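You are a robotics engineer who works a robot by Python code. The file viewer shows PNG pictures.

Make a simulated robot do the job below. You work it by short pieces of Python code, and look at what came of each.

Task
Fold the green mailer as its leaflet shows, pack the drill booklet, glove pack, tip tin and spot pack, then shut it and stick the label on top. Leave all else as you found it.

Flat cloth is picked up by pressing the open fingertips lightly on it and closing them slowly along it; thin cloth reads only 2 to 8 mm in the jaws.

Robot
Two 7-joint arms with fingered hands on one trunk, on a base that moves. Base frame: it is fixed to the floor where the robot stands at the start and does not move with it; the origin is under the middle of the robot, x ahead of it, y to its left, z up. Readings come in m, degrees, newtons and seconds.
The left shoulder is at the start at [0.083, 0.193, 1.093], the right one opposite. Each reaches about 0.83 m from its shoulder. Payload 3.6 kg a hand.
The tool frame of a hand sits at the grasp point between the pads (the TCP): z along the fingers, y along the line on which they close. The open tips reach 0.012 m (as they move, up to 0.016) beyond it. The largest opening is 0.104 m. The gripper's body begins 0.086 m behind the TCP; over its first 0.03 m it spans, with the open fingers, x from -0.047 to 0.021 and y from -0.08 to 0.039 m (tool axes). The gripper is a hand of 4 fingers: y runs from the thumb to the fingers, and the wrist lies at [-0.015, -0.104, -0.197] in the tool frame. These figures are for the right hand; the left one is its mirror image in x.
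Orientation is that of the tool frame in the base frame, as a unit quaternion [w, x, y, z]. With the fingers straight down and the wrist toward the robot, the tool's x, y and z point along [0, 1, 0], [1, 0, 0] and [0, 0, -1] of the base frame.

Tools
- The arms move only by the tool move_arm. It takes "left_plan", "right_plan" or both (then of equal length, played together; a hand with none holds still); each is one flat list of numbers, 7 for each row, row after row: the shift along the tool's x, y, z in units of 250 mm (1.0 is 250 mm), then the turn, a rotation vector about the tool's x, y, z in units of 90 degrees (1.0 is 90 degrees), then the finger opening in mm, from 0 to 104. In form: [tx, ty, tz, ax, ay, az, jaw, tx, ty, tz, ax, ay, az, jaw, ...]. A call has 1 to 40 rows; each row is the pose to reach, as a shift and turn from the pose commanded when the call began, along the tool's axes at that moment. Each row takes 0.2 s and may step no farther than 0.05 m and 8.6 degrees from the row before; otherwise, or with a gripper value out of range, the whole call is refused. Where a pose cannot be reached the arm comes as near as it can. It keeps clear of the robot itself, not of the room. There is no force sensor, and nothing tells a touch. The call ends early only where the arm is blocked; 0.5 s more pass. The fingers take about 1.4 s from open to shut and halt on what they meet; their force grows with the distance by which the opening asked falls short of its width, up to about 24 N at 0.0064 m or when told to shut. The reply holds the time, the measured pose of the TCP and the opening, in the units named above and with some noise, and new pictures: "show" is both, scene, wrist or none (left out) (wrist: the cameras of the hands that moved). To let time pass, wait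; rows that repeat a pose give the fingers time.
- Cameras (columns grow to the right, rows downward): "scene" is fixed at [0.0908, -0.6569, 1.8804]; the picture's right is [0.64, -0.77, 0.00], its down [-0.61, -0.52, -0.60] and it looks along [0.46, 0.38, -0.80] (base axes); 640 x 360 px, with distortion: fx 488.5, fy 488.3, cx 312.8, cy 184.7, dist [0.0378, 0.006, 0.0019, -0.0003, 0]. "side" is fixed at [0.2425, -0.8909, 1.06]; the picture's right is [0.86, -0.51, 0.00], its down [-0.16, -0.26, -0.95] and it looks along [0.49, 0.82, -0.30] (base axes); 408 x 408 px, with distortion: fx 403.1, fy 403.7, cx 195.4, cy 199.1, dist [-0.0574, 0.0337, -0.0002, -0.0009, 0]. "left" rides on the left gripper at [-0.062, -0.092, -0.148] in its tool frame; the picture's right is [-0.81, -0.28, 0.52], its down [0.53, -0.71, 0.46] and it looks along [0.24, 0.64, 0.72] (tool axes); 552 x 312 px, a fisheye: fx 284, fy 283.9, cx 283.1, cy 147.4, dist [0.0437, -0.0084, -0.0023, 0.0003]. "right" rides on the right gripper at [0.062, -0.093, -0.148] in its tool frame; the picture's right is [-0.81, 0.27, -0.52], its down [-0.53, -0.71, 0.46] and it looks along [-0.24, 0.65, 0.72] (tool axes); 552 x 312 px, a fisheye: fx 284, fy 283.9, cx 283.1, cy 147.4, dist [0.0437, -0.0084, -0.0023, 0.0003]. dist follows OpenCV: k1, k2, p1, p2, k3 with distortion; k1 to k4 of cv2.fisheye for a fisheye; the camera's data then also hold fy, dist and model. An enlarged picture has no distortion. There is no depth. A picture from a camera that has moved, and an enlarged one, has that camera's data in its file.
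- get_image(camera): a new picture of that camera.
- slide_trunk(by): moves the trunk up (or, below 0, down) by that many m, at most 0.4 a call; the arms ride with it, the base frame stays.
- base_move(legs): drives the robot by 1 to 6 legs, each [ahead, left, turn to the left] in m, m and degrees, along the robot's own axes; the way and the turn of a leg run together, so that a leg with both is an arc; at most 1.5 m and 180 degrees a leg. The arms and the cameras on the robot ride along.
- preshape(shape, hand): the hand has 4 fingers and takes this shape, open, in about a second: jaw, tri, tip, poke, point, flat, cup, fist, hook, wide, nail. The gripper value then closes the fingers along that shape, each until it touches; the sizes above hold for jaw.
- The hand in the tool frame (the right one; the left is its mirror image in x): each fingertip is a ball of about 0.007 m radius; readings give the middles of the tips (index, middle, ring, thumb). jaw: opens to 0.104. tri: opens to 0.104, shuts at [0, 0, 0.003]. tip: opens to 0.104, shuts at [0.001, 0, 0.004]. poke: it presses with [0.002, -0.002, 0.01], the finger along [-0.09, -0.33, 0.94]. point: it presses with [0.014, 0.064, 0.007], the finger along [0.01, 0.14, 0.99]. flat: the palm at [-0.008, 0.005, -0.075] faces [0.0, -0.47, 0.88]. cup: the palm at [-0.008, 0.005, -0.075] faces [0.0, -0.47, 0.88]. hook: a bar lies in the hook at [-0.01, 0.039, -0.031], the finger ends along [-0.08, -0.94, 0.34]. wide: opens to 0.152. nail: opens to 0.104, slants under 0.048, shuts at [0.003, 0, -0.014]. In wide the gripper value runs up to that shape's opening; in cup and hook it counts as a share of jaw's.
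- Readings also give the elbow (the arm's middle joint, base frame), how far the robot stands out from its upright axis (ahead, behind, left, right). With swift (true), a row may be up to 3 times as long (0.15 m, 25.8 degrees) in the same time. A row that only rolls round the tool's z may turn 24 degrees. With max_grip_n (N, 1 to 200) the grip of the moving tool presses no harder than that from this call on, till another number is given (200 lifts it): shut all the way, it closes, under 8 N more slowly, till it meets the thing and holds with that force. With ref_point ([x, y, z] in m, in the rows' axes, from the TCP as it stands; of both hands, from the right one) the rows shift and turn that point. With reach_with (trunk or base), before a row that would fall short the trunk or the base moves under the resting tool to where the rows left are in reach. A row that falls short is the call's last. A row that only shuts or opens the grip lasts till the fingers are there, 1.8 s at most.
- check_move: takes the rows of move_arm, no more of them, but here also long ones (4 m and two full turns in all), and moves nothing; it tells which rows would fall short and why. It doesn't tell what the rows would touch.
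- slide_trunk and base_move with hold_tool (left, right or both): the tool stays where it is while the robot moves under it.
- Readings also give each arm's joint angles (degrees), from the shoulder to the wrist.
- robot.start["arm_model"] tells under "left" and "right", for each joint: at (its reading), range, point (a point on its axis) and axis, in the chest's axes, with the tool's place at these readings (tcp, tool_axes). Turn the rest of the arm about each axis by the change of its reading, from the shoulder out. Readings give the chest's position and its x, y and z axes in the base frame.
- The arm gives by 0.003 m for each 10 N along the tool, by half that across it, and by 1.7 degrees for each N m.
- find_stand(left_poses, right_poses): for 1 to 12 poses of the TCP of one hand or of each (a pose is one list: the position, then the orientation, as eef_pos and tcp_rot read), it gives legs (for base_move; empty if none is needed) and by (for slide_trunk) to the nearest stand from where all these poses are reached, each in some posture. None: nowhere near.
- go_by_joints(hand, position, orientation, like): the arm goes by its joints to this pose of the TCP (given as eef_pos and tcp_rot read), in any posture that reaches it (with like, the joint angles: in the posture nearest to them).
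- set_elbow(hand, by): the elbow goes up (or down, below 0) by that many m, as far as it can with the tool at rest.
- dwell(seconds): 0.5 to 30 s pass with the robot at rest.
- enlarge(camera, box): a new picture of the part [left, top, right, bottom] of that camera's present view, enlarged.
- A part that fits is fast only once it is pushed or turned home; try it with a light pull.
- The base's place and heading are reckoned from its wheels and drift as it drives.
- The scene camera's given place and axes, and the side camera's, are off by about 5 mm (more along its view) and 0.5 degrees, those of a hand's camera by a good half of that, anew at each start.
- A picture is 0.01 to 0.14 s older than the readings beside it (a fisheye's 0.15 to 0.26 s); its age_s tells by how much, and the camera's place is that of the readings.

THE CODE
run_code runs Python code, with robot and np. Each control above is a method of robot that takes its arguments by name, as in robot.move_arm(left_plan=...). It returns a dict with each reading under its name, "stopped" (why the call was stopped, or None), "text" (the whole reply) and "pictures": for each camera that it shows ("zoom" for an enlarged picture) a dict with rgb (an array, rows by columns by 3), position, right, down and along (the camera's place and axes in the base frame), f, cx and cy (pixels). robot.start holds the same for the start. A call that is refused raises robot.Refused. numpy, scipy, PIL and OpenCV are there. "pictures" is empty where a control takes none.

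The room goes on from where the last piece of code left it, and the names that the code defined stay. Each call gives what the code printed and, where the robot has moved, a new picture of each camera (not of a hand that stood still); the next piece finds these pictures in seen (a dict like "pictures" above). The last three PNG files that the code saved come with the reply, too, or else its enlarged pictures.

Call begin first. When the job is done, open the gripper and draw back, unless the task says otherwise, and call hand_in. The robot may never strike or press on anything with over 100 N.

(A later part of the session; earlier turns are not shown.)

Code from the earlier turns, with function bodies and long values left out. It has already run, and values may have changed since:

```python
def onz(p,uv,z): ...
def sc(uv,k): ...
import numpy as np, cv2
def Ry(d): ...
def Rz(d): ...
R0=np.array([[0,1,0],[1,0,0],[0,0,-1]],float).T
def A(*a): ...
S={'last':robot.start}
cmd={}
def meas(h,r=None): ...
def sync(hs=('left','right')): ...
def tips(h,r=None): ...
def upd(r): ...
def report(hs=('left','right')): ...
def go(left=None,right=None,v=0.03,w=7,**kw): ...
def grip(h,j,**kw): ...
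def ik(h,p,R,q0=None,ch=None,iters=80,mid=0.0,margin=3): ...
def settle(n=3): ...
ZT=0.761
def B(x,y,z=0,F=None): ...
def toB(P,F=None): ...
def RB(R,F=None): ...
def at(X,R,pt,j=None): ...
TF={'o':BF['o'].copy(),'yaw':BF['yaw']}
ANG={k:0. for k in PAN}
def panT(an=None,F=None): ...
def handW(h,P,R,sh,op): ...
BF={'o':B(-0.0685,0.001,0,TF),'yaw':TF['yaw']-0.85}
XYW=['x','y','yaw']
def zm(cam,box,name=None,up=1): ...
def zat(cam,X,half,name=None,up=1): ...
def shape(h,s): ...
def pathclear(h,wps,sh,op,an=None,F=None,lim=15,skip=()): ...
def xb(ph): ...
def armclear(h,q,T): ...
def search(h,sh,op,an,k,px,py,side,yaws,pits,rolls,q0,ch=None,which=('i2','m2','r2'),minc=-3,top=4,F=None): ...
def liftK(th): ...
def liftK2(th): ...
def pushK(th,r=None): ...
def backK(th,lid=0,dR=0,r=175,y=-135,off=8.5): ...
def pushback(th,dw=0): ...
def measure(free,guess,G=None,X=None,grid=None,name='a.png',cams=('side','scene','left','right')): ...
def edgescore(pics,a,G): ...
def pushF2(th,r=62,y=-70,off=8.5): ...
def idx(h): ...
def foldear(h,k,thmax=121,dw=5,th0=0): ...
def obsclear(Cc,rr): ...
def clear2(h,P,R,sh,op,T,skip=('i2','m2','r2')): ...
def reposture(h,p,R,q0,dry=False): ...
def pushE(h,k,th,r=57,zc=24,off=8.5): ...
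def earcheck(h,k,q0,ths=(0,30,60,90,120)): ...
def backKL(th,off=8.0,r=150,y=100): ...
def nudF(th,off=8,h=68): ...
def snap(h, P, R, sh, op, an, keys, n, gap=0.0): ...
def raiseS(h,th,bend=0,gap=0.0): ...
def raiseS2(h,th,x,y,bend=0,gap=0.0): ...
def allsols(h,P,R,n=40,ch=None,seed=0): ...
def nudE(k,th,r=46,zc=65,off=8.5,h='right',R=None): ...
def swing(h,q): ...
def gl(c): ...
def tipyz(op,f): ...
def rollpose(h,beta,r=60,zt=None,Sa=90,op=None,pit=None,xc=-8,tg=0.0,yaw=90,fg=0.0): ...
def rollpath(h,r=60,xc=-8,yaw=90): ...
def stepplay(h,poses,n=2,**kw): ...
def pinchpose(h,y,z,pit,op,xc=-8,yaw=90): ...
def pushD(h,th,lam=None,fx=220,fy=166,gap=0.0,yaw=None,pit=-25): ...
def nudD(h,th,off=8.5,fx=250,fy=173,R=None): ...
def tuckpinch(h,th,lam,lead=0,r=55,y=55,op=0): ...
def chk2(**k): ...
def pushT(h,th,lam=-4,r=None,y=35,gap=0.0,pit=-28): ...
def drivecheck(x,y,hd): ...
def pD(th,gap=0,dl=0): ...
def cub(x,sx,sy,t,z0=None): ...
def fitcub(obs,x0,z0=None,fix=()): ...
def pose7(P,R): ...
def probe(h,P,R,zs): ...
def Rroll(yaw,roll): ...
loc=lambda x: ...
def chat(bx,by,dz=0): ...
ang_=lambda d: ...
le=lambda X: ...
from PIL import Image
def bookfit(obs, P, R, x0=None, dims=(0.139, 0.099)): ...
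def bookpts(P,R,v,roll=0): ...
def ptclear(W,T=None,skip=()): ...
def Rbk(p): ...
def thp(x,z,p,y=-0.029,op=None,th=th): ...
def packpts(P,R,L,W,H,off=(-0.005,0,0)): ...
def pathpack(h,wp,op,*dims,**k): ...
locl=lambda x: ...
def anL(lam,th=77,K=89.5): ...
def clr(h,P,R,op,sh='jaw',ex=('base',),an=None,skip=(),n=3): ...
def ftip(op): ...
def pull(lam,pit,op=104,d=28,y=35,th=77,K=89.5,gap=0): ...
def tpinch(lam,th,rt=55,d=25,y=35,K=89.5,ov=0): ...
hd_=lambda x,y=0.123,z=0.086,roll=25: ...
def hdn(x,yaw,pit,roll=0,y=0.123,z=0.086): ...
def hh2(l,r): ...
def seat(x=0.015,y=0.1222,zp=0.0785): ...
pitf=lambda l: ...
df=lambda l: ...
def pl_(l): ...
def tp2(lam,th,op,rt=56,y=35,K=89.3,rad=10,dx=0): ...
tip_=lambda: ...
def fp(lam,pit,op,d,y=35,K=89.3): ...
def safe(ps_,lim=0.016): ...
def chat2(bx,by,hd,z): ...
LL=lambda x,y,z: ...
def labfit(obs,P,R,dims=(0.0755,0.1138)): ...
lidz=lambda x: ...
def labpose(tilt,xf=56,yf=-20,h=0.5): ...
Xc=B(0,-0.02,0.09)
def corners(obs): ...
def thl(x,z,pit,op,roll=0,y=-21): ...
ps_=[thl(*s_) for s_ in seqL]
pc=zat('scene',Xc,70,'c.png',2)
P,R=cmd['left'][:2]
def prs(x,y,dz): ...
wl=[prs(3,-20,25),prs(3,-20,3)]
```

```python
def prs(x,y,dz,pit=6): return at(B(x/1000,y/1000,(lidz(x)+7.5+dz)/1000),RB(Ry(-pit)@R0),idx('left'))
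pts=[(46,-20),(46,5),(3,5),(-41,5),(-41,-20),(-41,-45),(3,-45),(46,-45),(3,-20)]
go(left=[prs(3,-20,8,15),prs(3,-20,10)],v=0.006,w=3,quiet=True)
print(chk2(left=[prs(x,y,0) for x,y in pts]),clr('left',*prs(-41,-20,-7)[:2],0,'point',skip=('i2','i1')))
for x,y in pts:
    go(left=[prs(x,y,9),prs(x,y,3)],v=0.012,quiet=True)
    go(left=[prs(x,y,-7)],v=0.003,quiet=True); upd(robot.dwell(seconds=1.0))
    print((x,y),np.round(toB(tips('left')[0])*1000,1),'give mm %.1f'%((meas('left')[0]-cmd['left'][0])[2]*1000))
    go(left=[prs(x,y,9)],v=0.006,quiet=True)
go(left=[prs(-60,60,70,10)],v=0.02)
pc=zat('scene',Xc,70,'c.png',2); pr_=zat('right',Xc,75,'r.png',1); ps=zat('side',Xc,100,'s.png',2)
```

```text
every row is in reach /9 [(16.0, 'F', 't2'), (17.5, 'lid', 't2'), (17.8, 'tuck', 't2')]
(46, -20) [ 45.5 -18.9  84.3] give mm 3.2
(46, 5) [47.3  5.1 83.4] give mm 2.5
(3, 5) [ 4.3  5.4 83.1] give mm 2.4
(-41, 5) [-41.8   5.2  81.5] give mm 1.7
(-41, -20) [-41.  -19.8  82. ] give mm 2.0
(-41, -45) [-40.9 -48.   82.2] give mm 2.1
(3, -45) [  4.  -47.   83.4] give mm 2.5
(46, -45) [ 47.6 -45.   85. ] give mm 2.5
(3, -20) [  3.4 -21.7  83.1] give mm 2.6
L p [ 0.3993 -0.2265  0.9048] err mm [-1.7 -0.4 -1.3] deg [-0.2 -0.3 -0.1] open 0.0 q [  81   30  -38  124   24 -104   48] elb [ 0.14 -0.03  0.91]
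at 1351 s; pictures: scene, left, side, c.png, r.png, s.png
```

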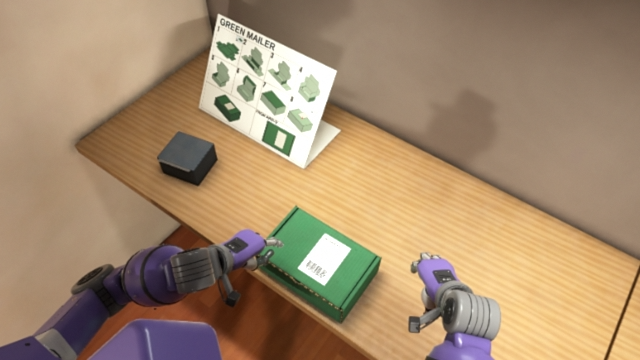

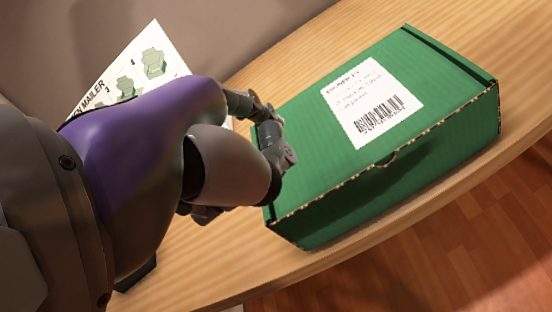

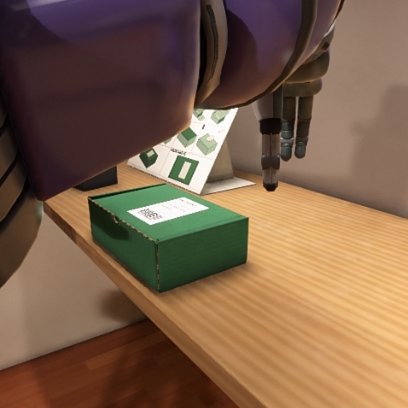

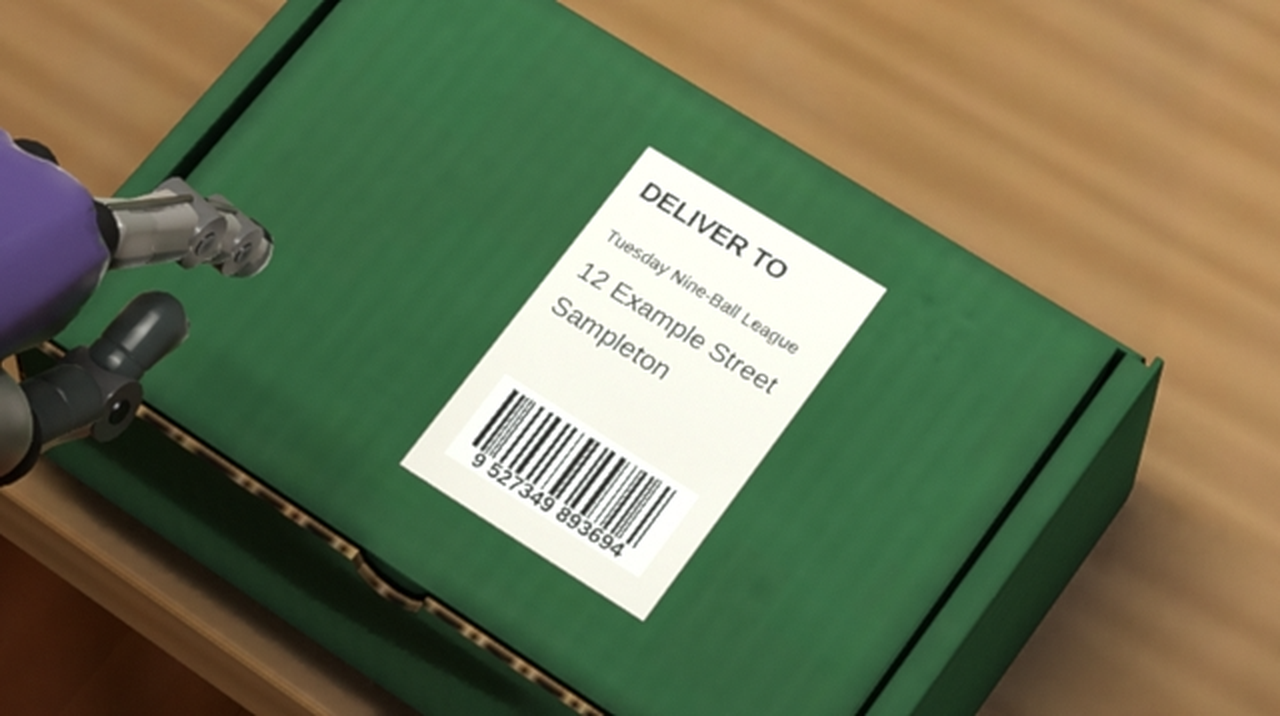

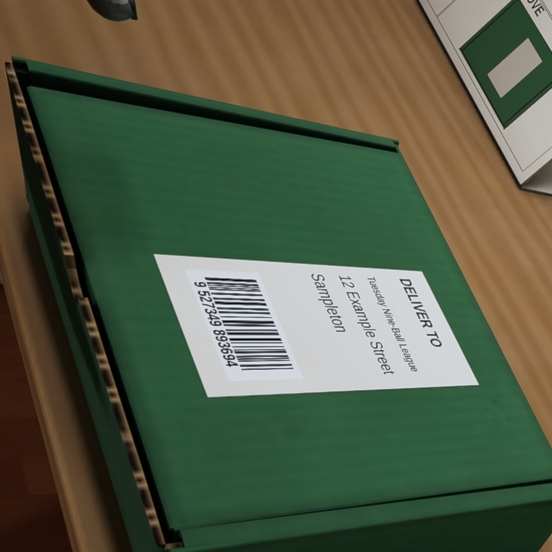

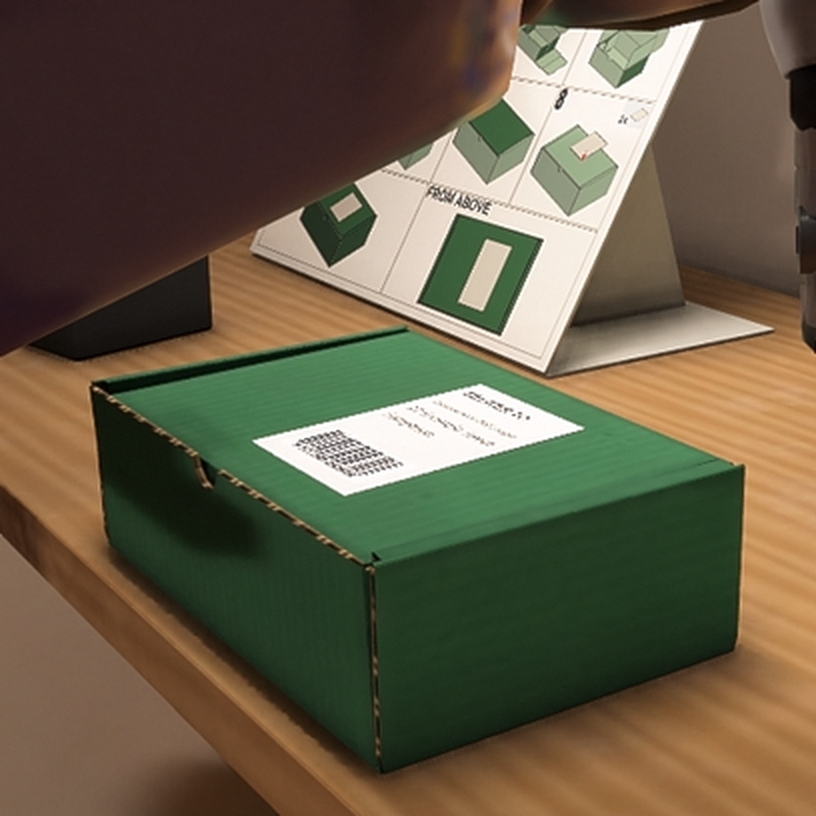

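```python
def labrel():
    p=zat('scene',Xc,70,None,1); im=p['rgb'].astype(float); m=(im.min(2)>170).astype(np.uint8); n,lab,st,ce=cv2.connectedComponentsWithStats(m); k=1+st[1:,4].argmax()
    c=cv2.convexHull(np.argwhere(lab==k)[:,::-1].astype(np.int32)); q=cv2.approxPolyDP(c,8,True)[:,0]; return p,np.round(toB(onz(p,q,ZT+0.079))[:,:2]*1000,1)
p_before,q0_=labrel(); print(q0_.tolist())
go(left=[prs(3,-20,25),prs(3,-20,3)],v=0.015,quiet=True); go(left=[prs(3,-20,-11)],v=0.003,quiet=True); upd(robot.dwell(seconds=2))
print(np.round(toB(tips('left')[0])*1000,1),'give mm %.1f'%((meas('left')[0]-cmd['left'][0])[2]*1000))
go(left=[prs(3,-20,-4.5)],v=0.003,quiet=True); settle(1); print(np.round(toB(tips('left')[0])*1000,1),'give mm %.1f'%((meas('left')[0]-cmd['left'][0])[2]*1000))
go(left=[prs(-6,-20,-4.5)],v=0.002,quiet=True); settle(1); print(np.round(toB(tips('left')[0])*1000,1),'give mm %.1f'%((meas('left')[0]-cmd['left'][0])[2]*1000))
go(left=[prs(-6,-20,10),prs(-60,80,70,10)],v=0.015)
p_after,q1_=labrel(); print(q1_.tolist())
Image.fromarray(np.vstack([p_before['rgb'],p_after['rgb']])).save('cmp.png')
```

```text
[[60.4, -56.5], [-54.4, -58.7], [-55.2, 16.7], [58.8, 19.1]]
[  4.6 -20.9  81.5] give mm 4.0
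[  3.7 -19.8  82.8] give mm 0.7
[ -6.1 -19.8  83. ] give mm 1.1
L p [ 0.399  -0.2083  0.9065] err mm [-0.2 -2.1  0.4] deg [-0.   0.2 -0.1] open 0.0959 q [  80   33  -37  125   26 -102   48] elb [ 0.13 -0.01  0.91]
[[60.4, -56.5], [-54.4, -58.7], [-55.2, 16.7], [58.8, 19.1]]
at 1363 s; pictures: scene, left, side, cmp.png
```

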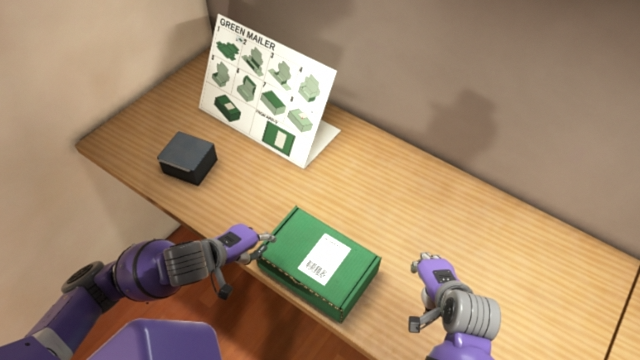

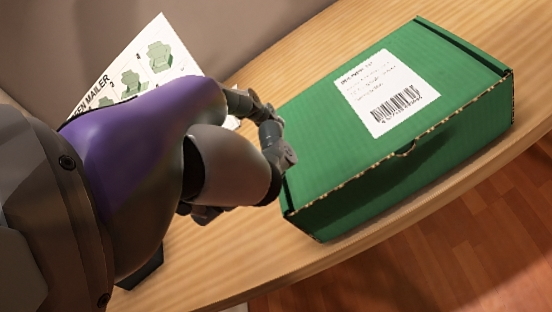

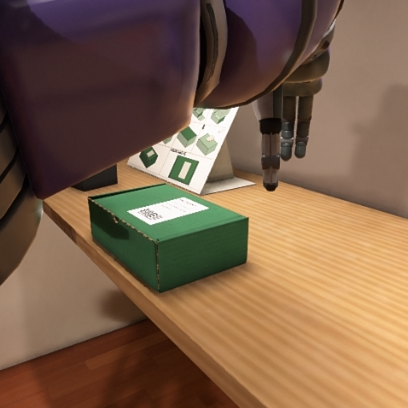

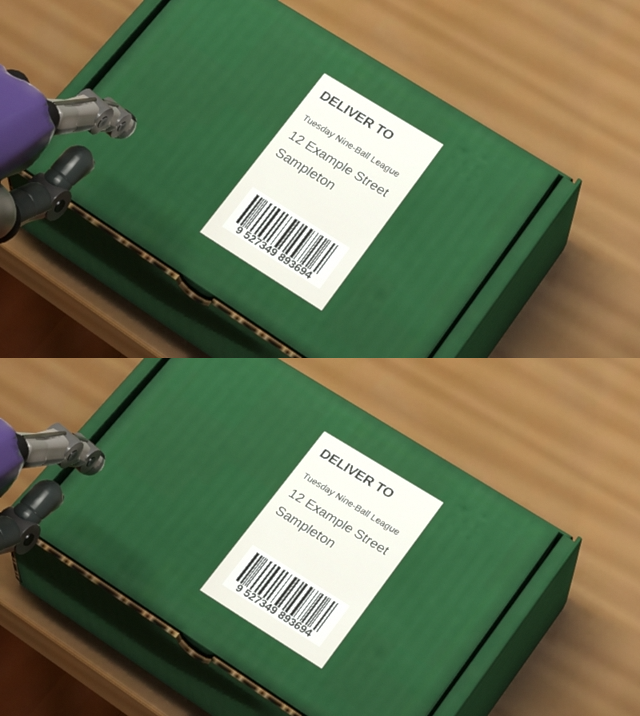

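```python
r=upd(robot.slide_trunk(by=0.14)); print(r['stopped']); settle(1); sync()
shape('left','jaw'); grip('right',104,max_grip_n=200)
wl=[(A(0.31,-0.10,0.99),Rz(-10)@Ry(-10)@R0,None)]; wr=[(A(0.34,-0.66,0.99),Rz(20)@Ry(-10)@R0,None)]
print(chk2(left=wl),chk2(right=wr)); c1=pathclear('left',wl,'jaw',104); c2=pathclear('right',wr,'jaw',104)
go(left=wl,v=0.025,w=5); go(right=wr,v=0.025,w=5); upd(robot.dwell(seconds=20))
a=measure(XYW+['K','F','SL','SR'],ANG,BF,cams=('side','scene'))
now=robot.get_image(camera='scene')['pictures']['scene']['rgb']; st=robot.start['pictures']['scene']['rgb']
Image.fromarray(np.vstack([cv2.resize(st,(1152,648),interpolation=cv2.INTER_CUBIC),cv2.resize(now,(1152,648),interpolation=cv2.INTER_CUBIC)])).save('cmp.png')
ps=zm('side',[80,160,260,300],'s.png',2)
```

```text
None
R p [ 0.5498 -0.545   1.0996] err mm [ 0.4 -0.2  0.5] deg [ 0.2 -0.1 -0.1] open 0.1015 q [ 96  30 -32  60  66 -83 -26] elb [ 0.22 -0.69  1.16]
every row is in reach /3 every row is in reach /5
left min clearance (170.6, 'SL', 'i2') at 8 of 11
right min clearance (236.6, 'table', 'm2') at 17 of 18
L p [ 0.3076 -0.0997  0.9917] err mm [-2.4  0.3  1.7] deg [ 0.2 -0.1  0.2] open 0.098 q [ 34  45   0 131  45 -82  17] elb [-0.05  0.04  1.01]
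R p [ 0.3415 -0.6595  0.9905] err mm [1.5 0.5 0.5] deg [ 0.4 -0.2 -0.5] open 0.1015 q [ 14  68  12 127  60 -58  18] elb [-0.03 -0.86  1.1 ]
score 347 box in table frame [-66.1   1.8   0. ] yaw 0.5 {} {'F': 89.8, 'K': 89.7, 'lid': 91.5, 'tuck': 89.5, 'eFL': 90.0, 'eKL': 90.0, 'dL': 96.7, 'SL': 91.9, 'PL': 90.1, 'IL': 90.1, 'eFR': 90.0, 'eKR': 90.0, 'dR': 99.5, 'SR': 88.6, 'PR': 90.0, 'IR': 90.0}
at 1397 s; pictures: scene, right, left, side, a.png, cmp.png, s.png
```

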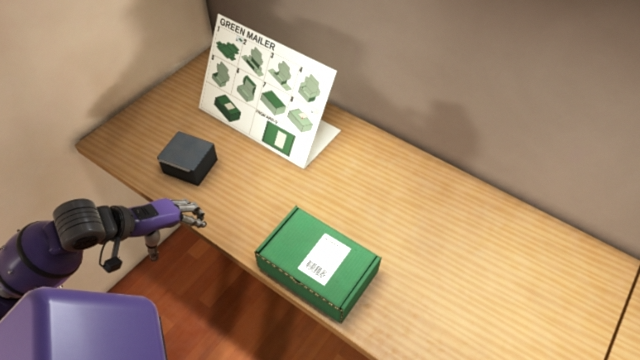

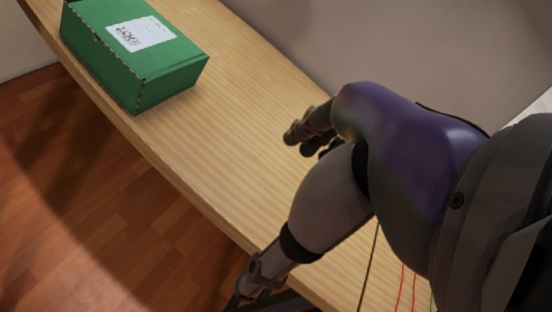

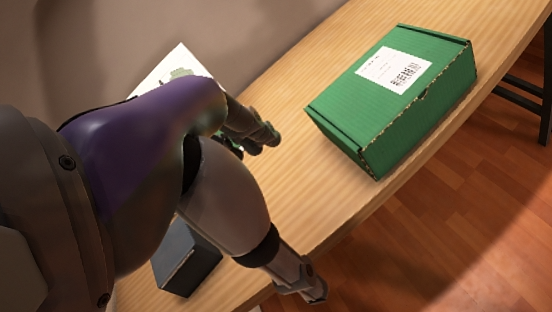

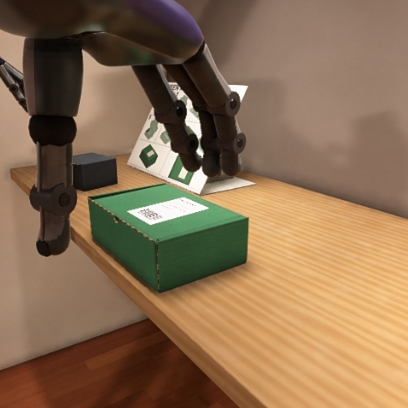

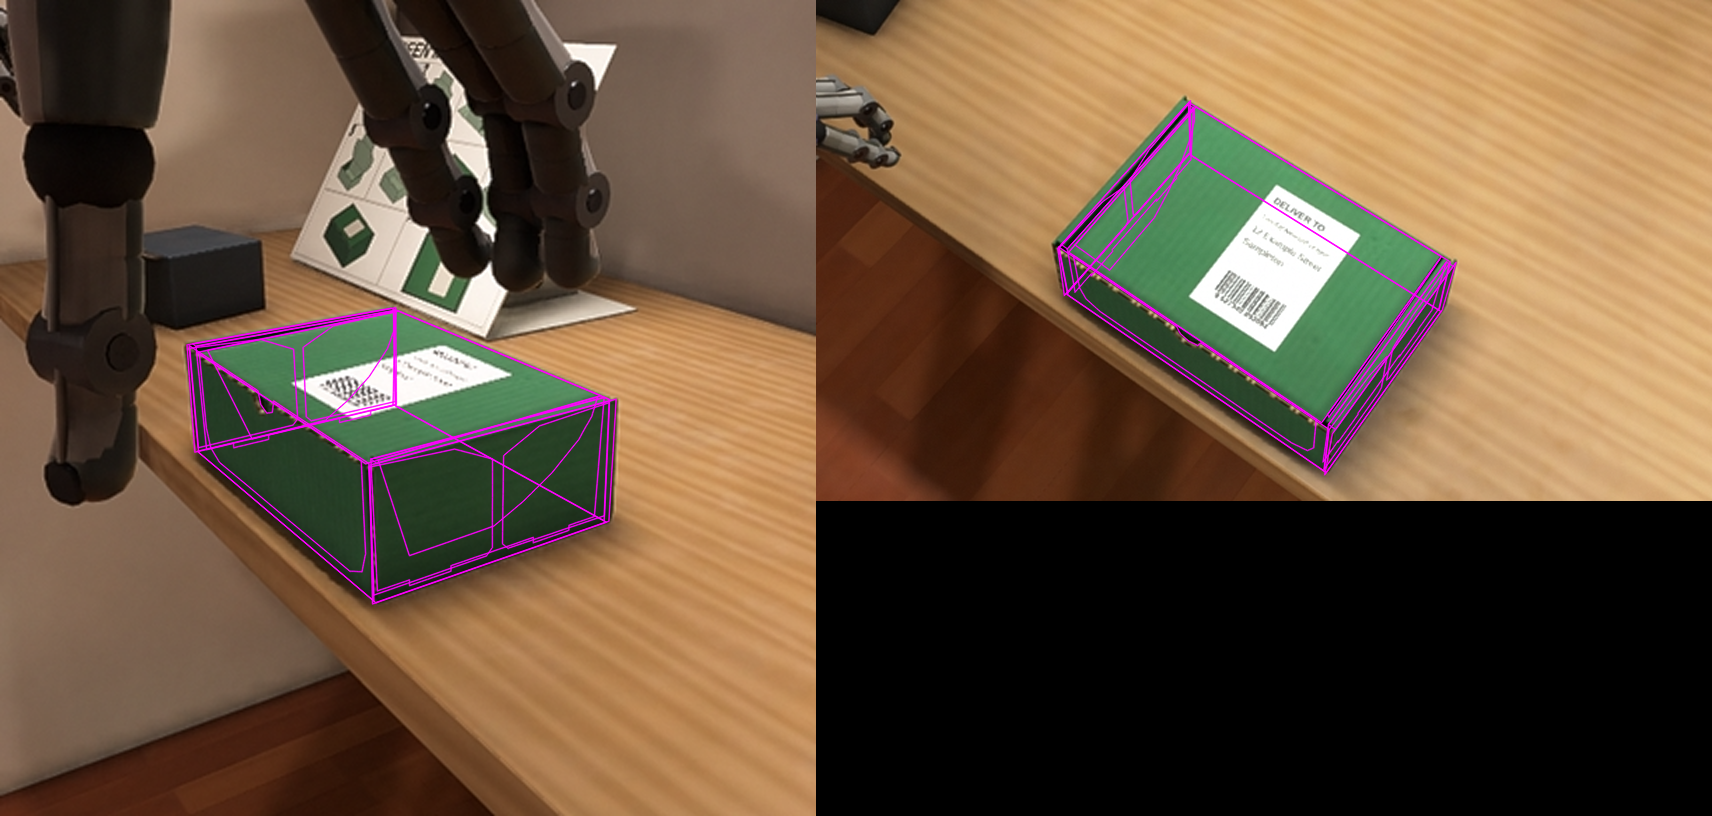

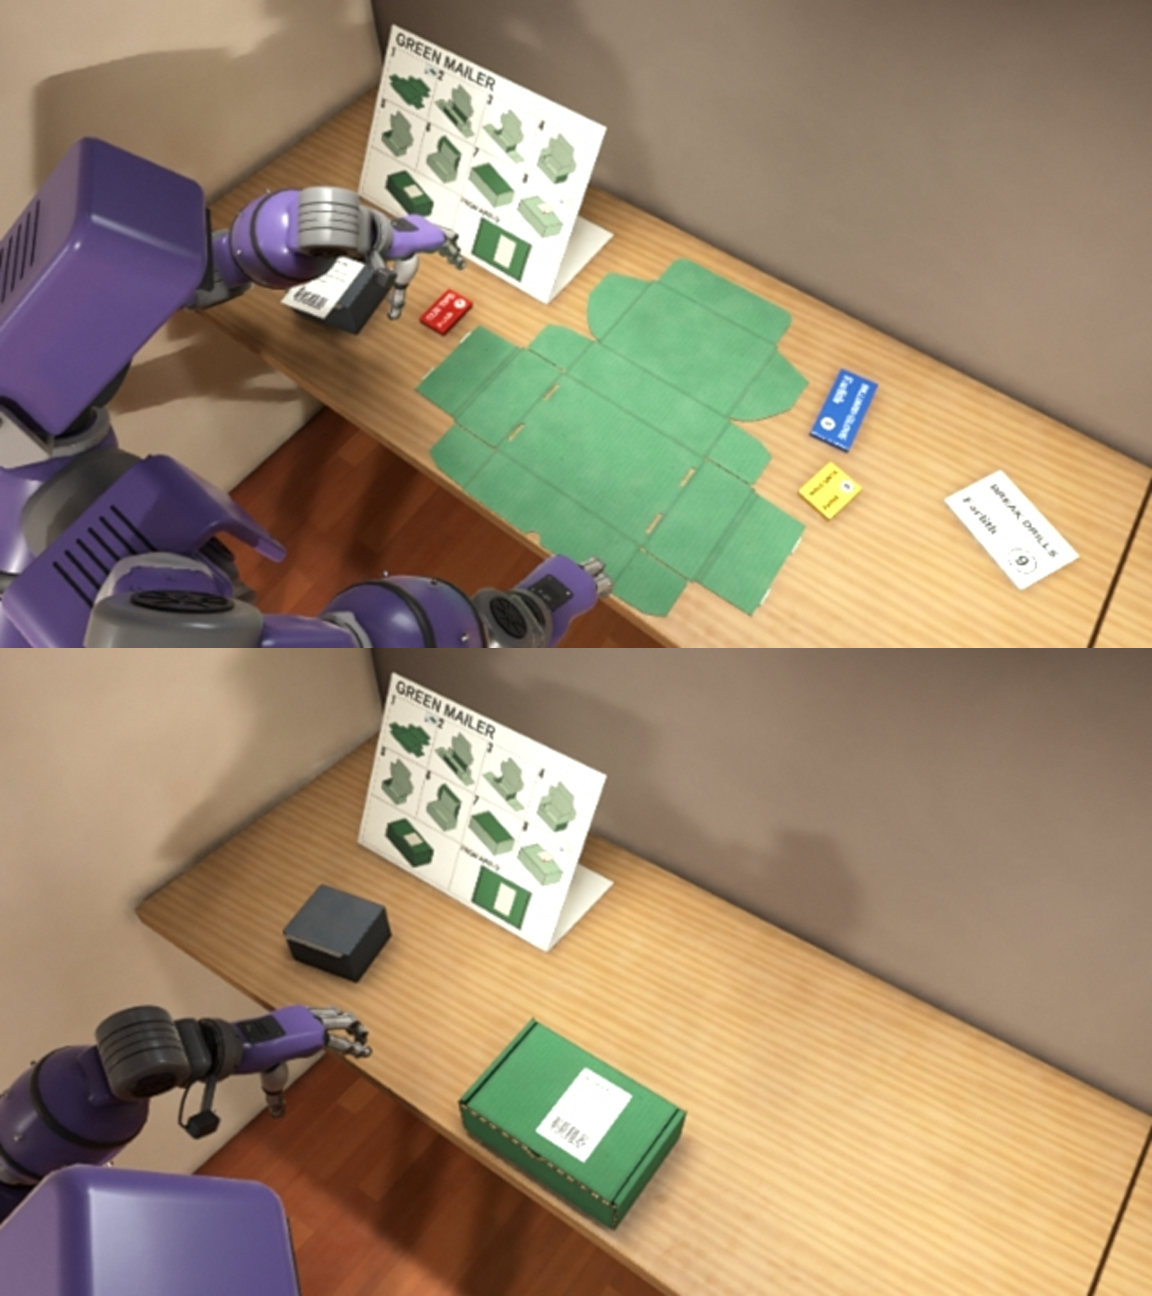

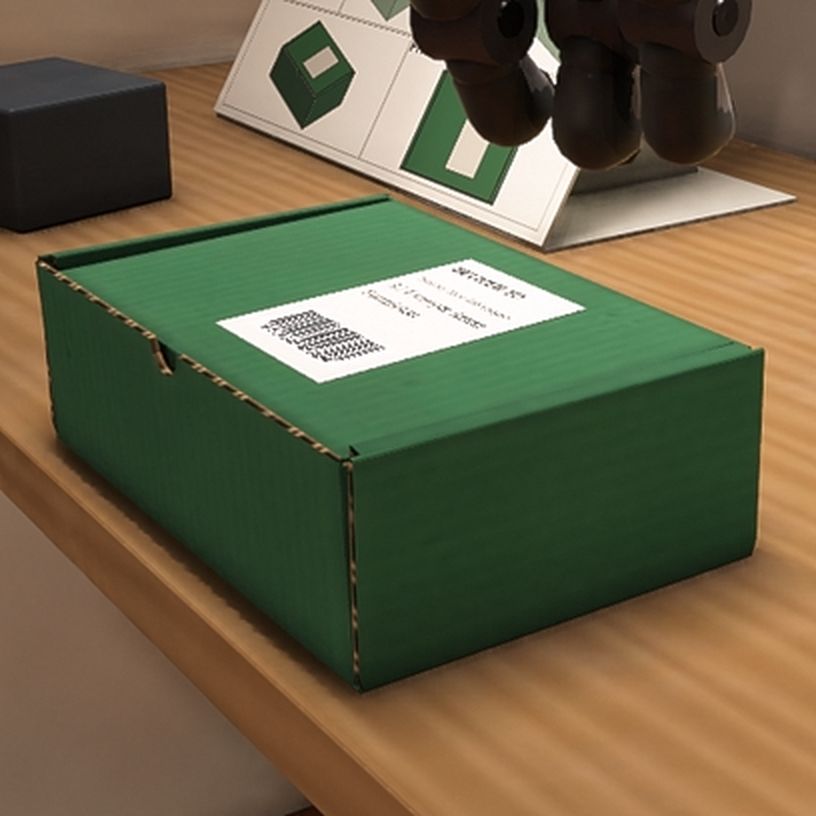

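```python
ANG.update(SL=90,SR=90)
Rp=RB(Ry(-55)@R0); tp_=A(-0.0105,0.0072,0.004)
pp=lambda x,z:at(B(x/1000,0,z/1000),Rp,tp_,None)
print(clr('right',*pp(-89,40)[:2],4,'jaw',n=3),clr('right',*pp(-89,40)[:2],4,'jaw',n=1,skip=('i2','m2','r2','t2')),clear2('right',*pp(-25,40)[:2],'jaw',4,panT(None,dict(BF,o=B(0.066,0,0))),('i2','m2','r2','t2')))
wr=[(B(-0.14,-0.1,0.13),RB(Ry(-40)@R0),4),pp(-115,60)[:2]+(4,),pp(-100,40)[:2]+(4,)]
print(chk2(right=wr+[pp(-25,40)])); cs=pathclear('right',wr,'jaw',None if False else 60)
q=np.array(S['last']['right_joint angles'])
for p in wr+[pp(-25,40)]:
    q,e=ik('right',p[0],p[1],q,mid=0.1); print(np.round(q),round(e*1000,1),armclear('right',q,panT()),hh2((*meas('left'),'jaw',104),(p[0],p[1],'jaw',4)))
```

```text
[(-2.8, 'F', 'm1'), (-0.4, 'tuck', 'm1'), (5.8, 'lid', 'm1')] [(-2.8, 'F', 'm1')] (-0.8, 'F', 'm1')
every row is in reach /11
right min clearance (-6.0, 'F', 'i2') at 29 of 30
[ 27.  14. -34. 113. -40. -49.  52.] 0.0 (251, 'SR') 232
[ 37.   2. -54.  74. -88. -52. 103.] 0.0 (217, 'table') 187
[ 43.   2. -62.  65. -84. -56. 111.] 0.0 (197, 'table') 198
[ 57.  -4. -67.  43. -81. -54. 123.] 0.0 (125, 'table') 201
at 1399 s; pictures: scene, side
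```

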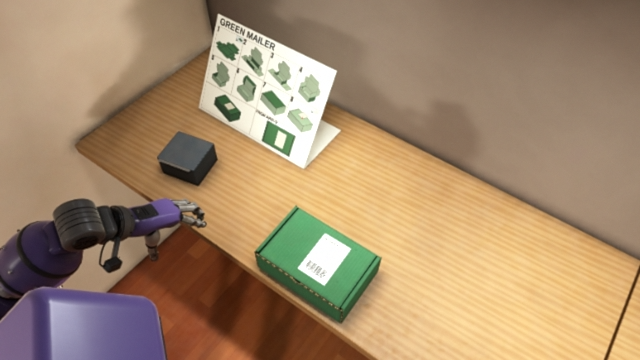

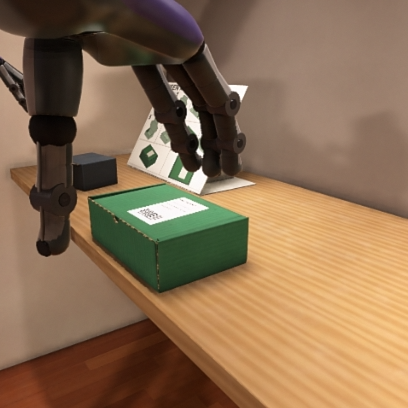

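```python
for pit in(58,64):
    for op in(4,14,24):
        p=at(B(-0.089,0,0.055),RB(Ry(-pit)@R0),A(-0.0105,0.0075+op/2000,0.004)); Cc,rr,nm=handW('right',p[0],p[1],'jaw',op); Q=toB(Cc)*1000; nm=np.array(nm)
        lead={k:round(float((Q[:,0]+rr*1000)[nm==k].max()),1) for k in('i2','m2','r2','i1','m1','t2')}; on=(Q[:,0]+66+rr*1000>-96)
        print(pit,op,lead,'lowest over table %.0f'%((Q[:,2]-rr*1000)[on].min()))
```

```text
58 4 {'i2': -84.0, 'm2': -81.2, 'r2': -85.8, 'i1': -92.5, 'm1': -81.2, 't2': -93.1} lowest over table 32
58 14 {'i2': -83.5, 'm2': -81.7, 'r2': -85.5, 'i1': -92.7, 'm1': -81.7, 't2': -98.3} lowest over table 24
58 24 {'i2': -82.9, 'm2': -82.1, 'r2': -85.2, 'i1': -92.7, 'm1': -82.1, 't2': -103.6} lowest over table 15
64 4 {'i2': -83.8, 'm2': -82.9, 'r2': -85.7, 'i1': -93.9, 'm1': -82.9, 't2': -91.4} lowest over table 31
64 14 {'i2': -83.4, 'm2': -82.9, 'r2': -85.6, 'i1': -94.0, 'm1': -83.5, 't2': -95.7} lowest over table 22
64 24 {'i2': -82.9, 'm2': -82.6, 'r2': -85.3, 'i1': -94.0, 'm1': -84.0, 't2': -100.0} lowest over table 13
at 1399 s; pictures: none, as the robot has not moved
```

```python
grip('right',14); Rp=RB(Ry(-64)@R0); tp_=A(-0.0025,0.0145,0.004)
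pp=lambda x,z:at(B(x/1000,-0.004,z/1000),Rp,tp_,None)
wr=[(B(-0.14,-0.1,0.13),RB(Ry(-45)@R0),None),pp(-118,62),pp(-97,50)]
t_=chk2(right=wr+[pp(-27,50)]); print(t_); cs=pathclear('right',wr,'jaw',14)
if t_.startswith('every row') and min(c[0] for c in cs)>5:
    go(right=wr,v=0.02,w=5); go(right=[pp(-58,50)],v=0.004); settle(1)
    G=dict(BF,o=B(0.030,0,0)); a=measure(XYW,ANG,G,cams=('side','scene'))
```

```text
R p [ 0.3418 -0.6597  0.9903] err mm [1.8 0.3 0.3] deg [ 0.3 -0.1 -0.4] open 0.0136 q [ 14  68  12 126  60 -58  18] elb [-0.03 -0.86  1.1 ]
every row is in reach /11
right min clearance (9.2, 'F', 'm2') at 29 of 30
R p [ 0.4265 -0.2989  0.8008] err mm [3.2 2.  1.1] deg [ 0.3 -0.1  0.1] open 0.0144 q [  40   -2  -54   56 -107  -57  126] elb [ 0.04 -0.53  0.93]
R p [ 0.4644 -0.2947  0.802 ] err mm [2.3 2.8 2.3] deg [ 0.3 -0.1  0.1] open 0.0149 q [ 52  -3 -67  44 -94 -62 131] elb [ 0.09 -0.52  0.96]
score 333 box in table frame [-31.3   1.6   0. ] yaw -0.6 {} {'F': 89.8, 'K': 89.7, 'lid': 91.5, 'tuck': 89.5, 'eFL': 90.0, 'eKL': 90.0, 'dL': 96.7, 'SL': 90.0, 'PL': 90.1, 'IL': 90.1, 'eFR': 90.0, 'eKR': 90.0, 'dR': 99.5, 'SR': 90.0, 'PR': 90.0, 'IR': 90.0}
at 1412 s; pictures: scene, right, side, a.png
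```

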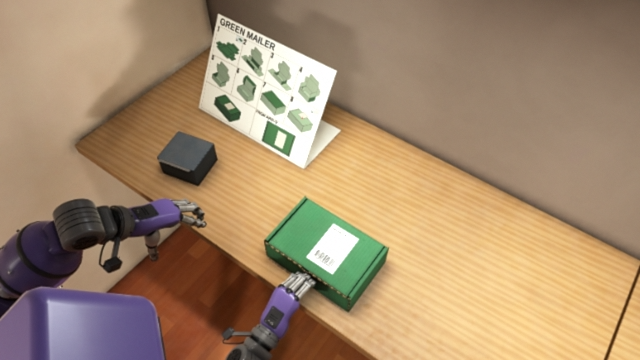

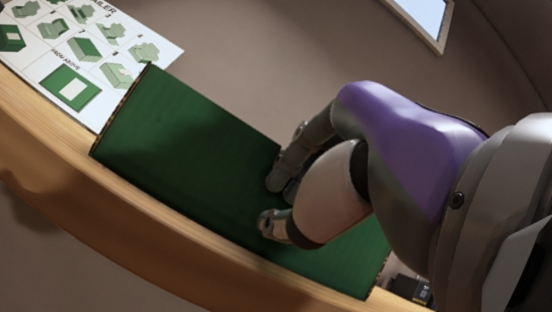

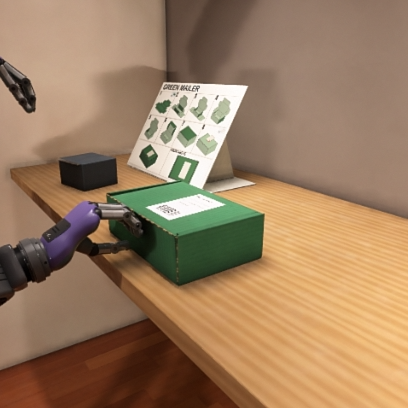

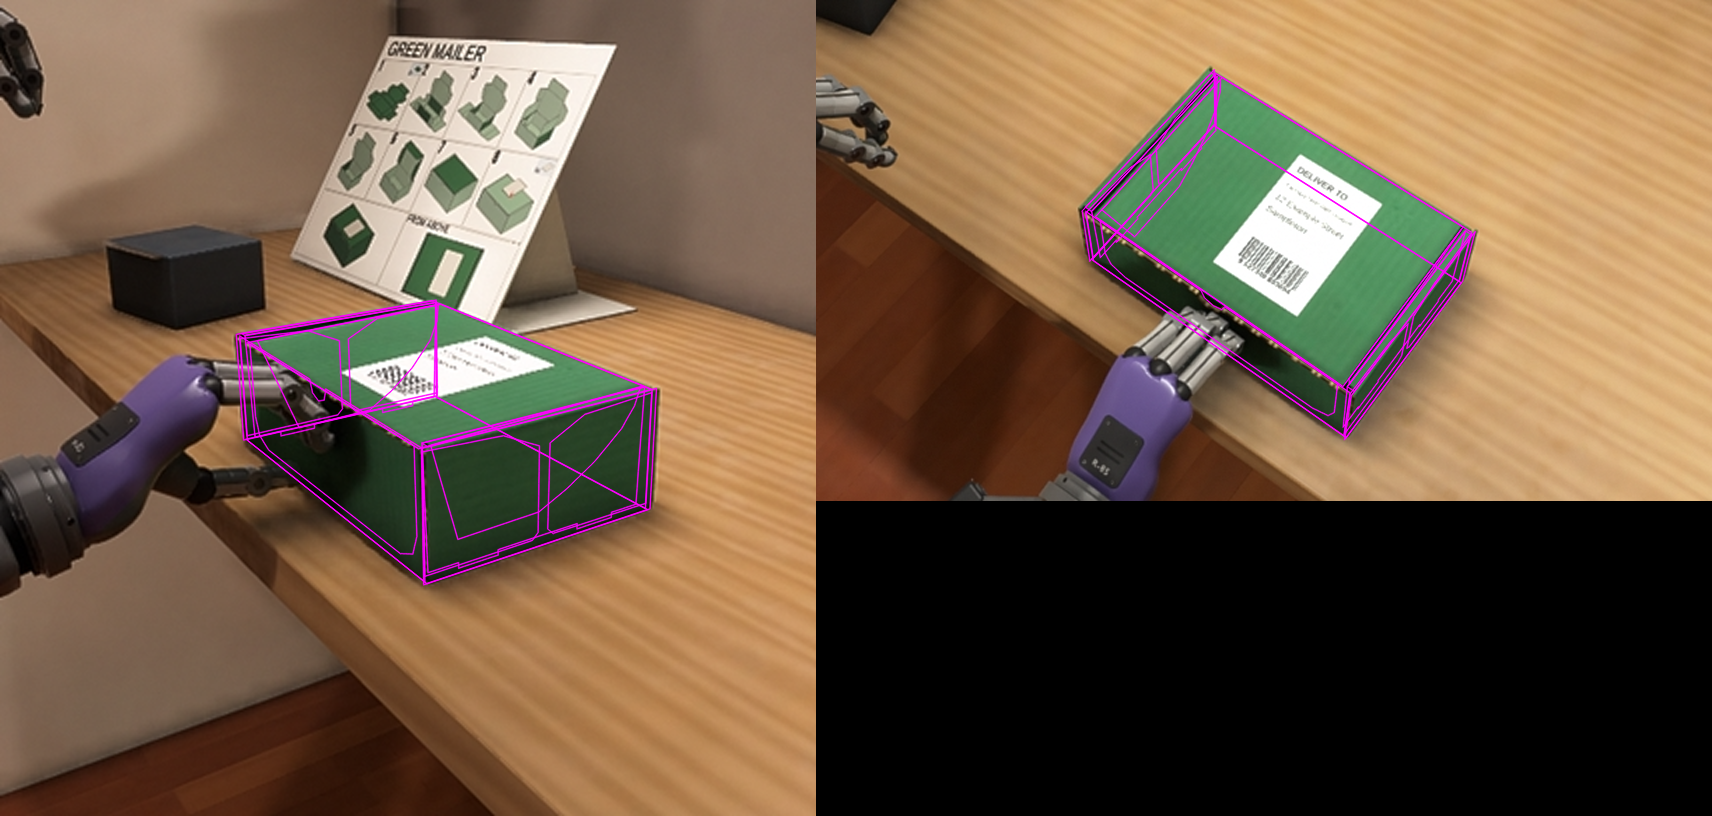

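```python
P,R=cmd['right'][:2]; fw=Rz(TF['yaw'])@A(1,0,0); Pe=P+fw*0.02+A(0,0,0.002)
Cc,rr,nm=handW('right',Pe,R,'jaw',14); Q=toB(Cc,TF); dt=np.hypot(np.maximum(0,-0.162-Q[:,0]),np.maximum(Q[:,2],np.maximum(0,-0.03-Q[:,2])))-rr; print('table clearance',round(dt.min()*1000,1),nm[dt.argmin()])
t_=chk2(right=[(Pe,R,None)]); print(t_)
if t_.startswith('every row') and dt.min()>0.008: go(right=[(Pe,R,None)],v=0.004)
wr=[(P-fw*0.03+A(0,0,0.008),R,None),(P-fw*0.07+A(0,-0.05,0.08),RB(Ry(-45)@R0),None),(A(0.33,-0.62,0.99),Rz(15)@Ry(-15)@R0,None)]
print(chk2(right=wr)); go(right=wr,v=0.02,w=5); grip('right',104); upd(robot.dwell(seconds=10))
a=measure(XYW+['K','F'],ANG,dict(BF,o=B(0.02,0,0)),cams=('side','scene'))
Xc=B(0,-0.02,0.09); p_,q2_=labrel(); print(q2_.tolist(),q2_.mean(0))
pc=zm('scene',[250,170,430,320],'c.png',2); ps=zm('side',[100,150,290,300],'s.png',2)
```

```text
table clearance 19.2 t2
every row is in reach /1
R p [ 0.483  -0.2953  0.8038] err mm [0.9 0.7 2.1] deg [ 0.3 -0.1  0.1] open 0.0138 q [ 59  -4 -79  37 -81 -65 135] elb [ 0.12 -0.51  0.97]
every row is in reach /8
R p [ 0.3283 -0.6178  0.9891] err mm [-1.7  2.2 -0.9] deg [ 0.4 -0.  -0.2] open 0.0138 q [ 60  89 -52 136  34 -44  61] elb [-0.01 -0.88  1.21]
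R p [ 0.3281 -0.6182  0.9891] err mm [-1.9  1.8 -0.9] deg [ 0.3  0.  -0.3] open 0.0978 q [ 60  90 -52 137  34 -44  61] elb [-0.01 -0.88  1.21]
score 358 box in table frame [-11.6   1.8   0. ] yaw 0.5 {} {'F': 89.4, 'K': 89.8, 'lid': 91.5, 'tuck': 89.5, 'eFL': 90.0, 'eKL': 90.0, 'dL': 96.7, 'SL': 90.0, 'PL': 90.1, 'IL': 90.1, 'eFR': 90.0, 'eKR': 90.0, 'dR': 99.5, 'SR': 90.0, 'PR': 90.0, 'IR': 90.0}
[[60.4, -53.9], [-54.7, -57.4], [-56.1, 18.0], [58.3, 21.2]] [  1.975 -18.025]
at 1440 s; pictures: scene, right, side, a.png, c.png, s.png
```

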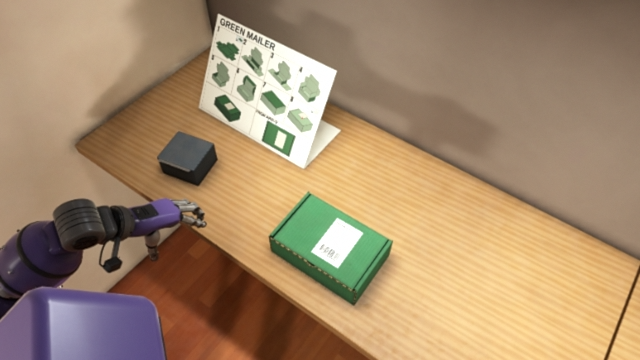

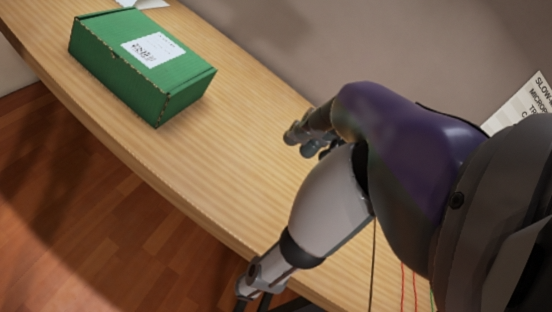

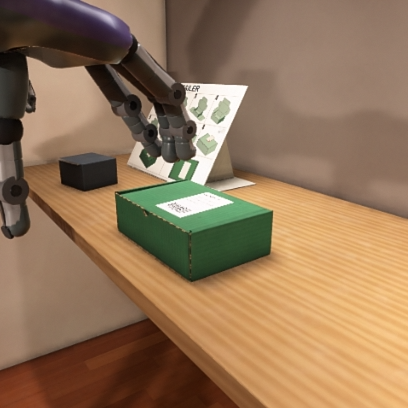

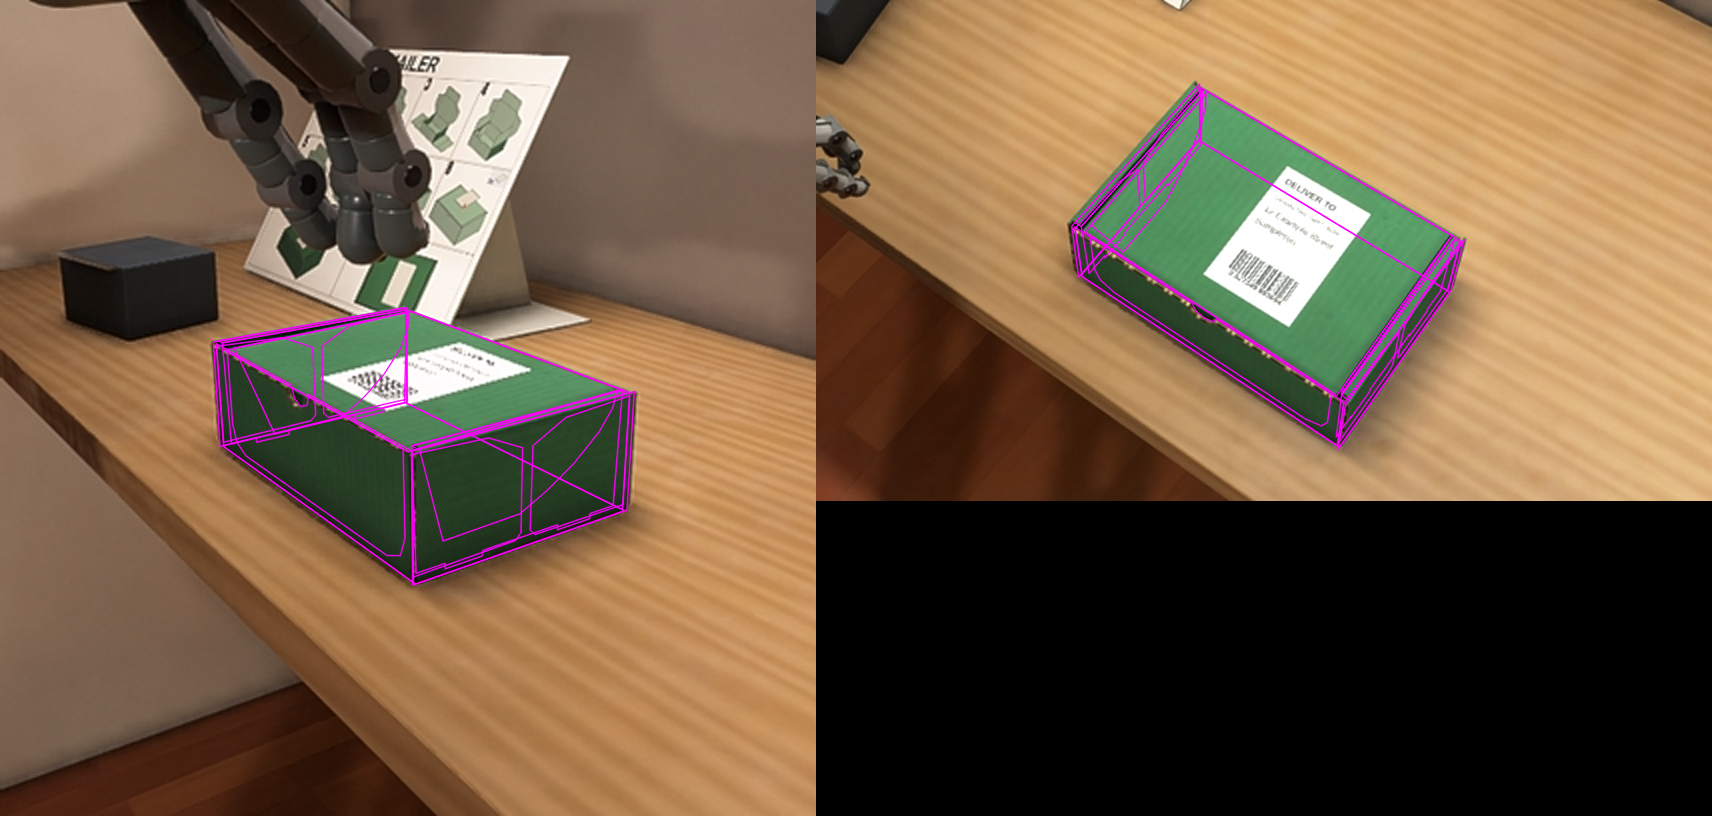

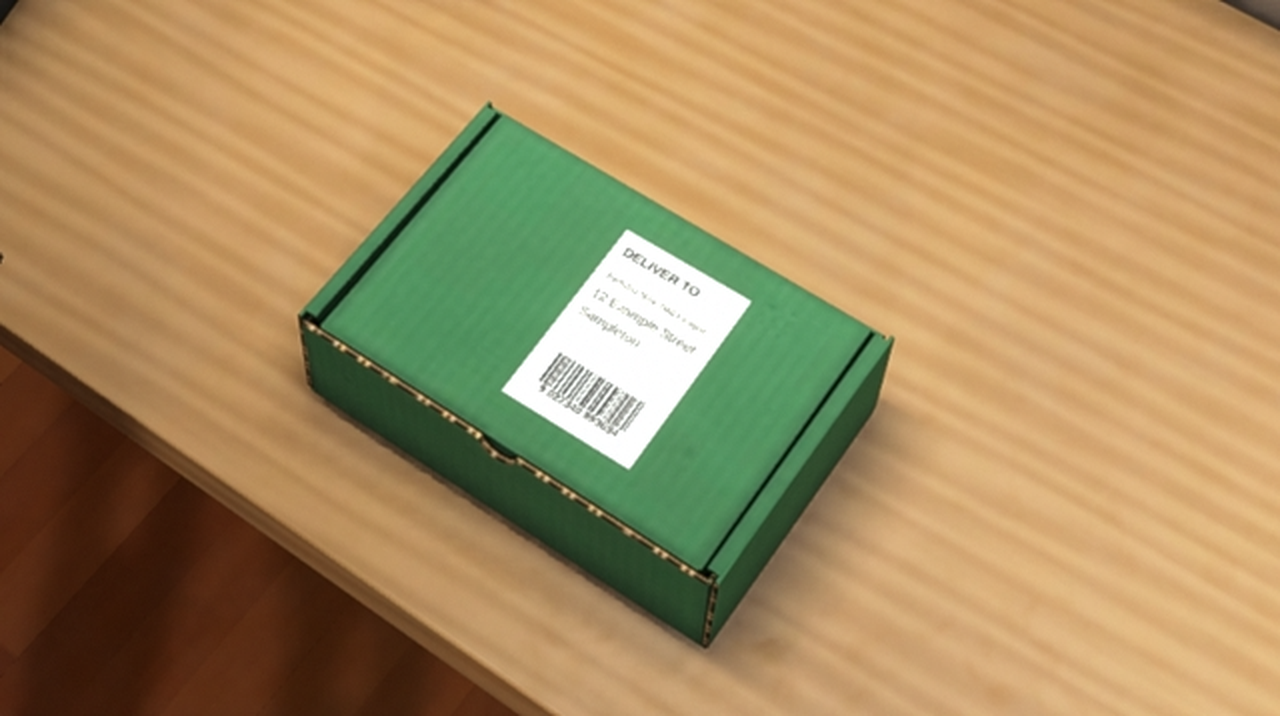

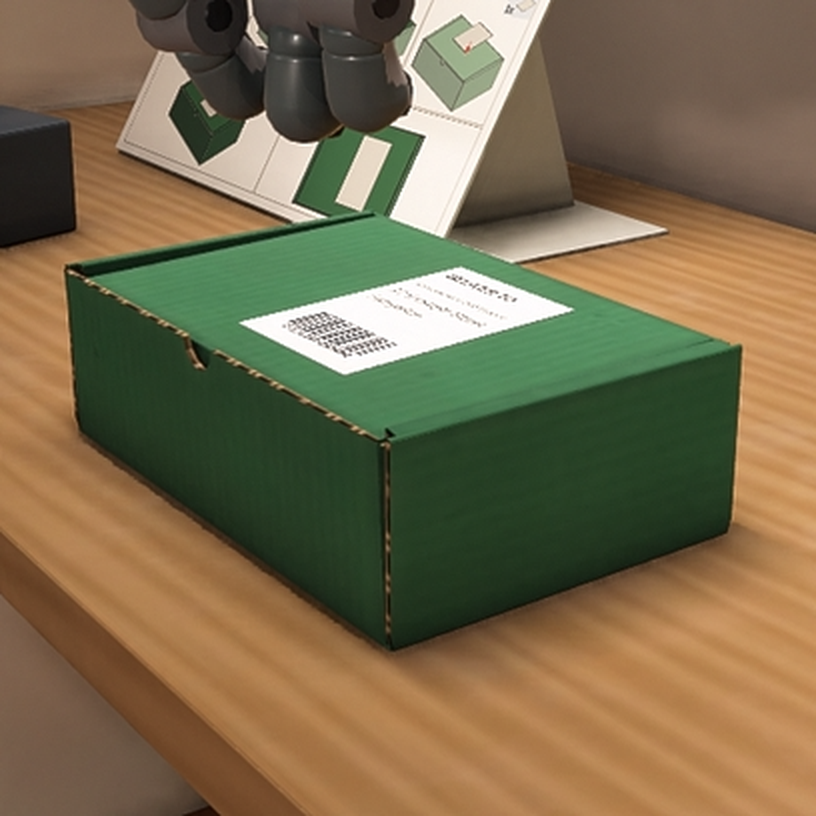

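Request:
hand_in()

```text
Handed in.
```

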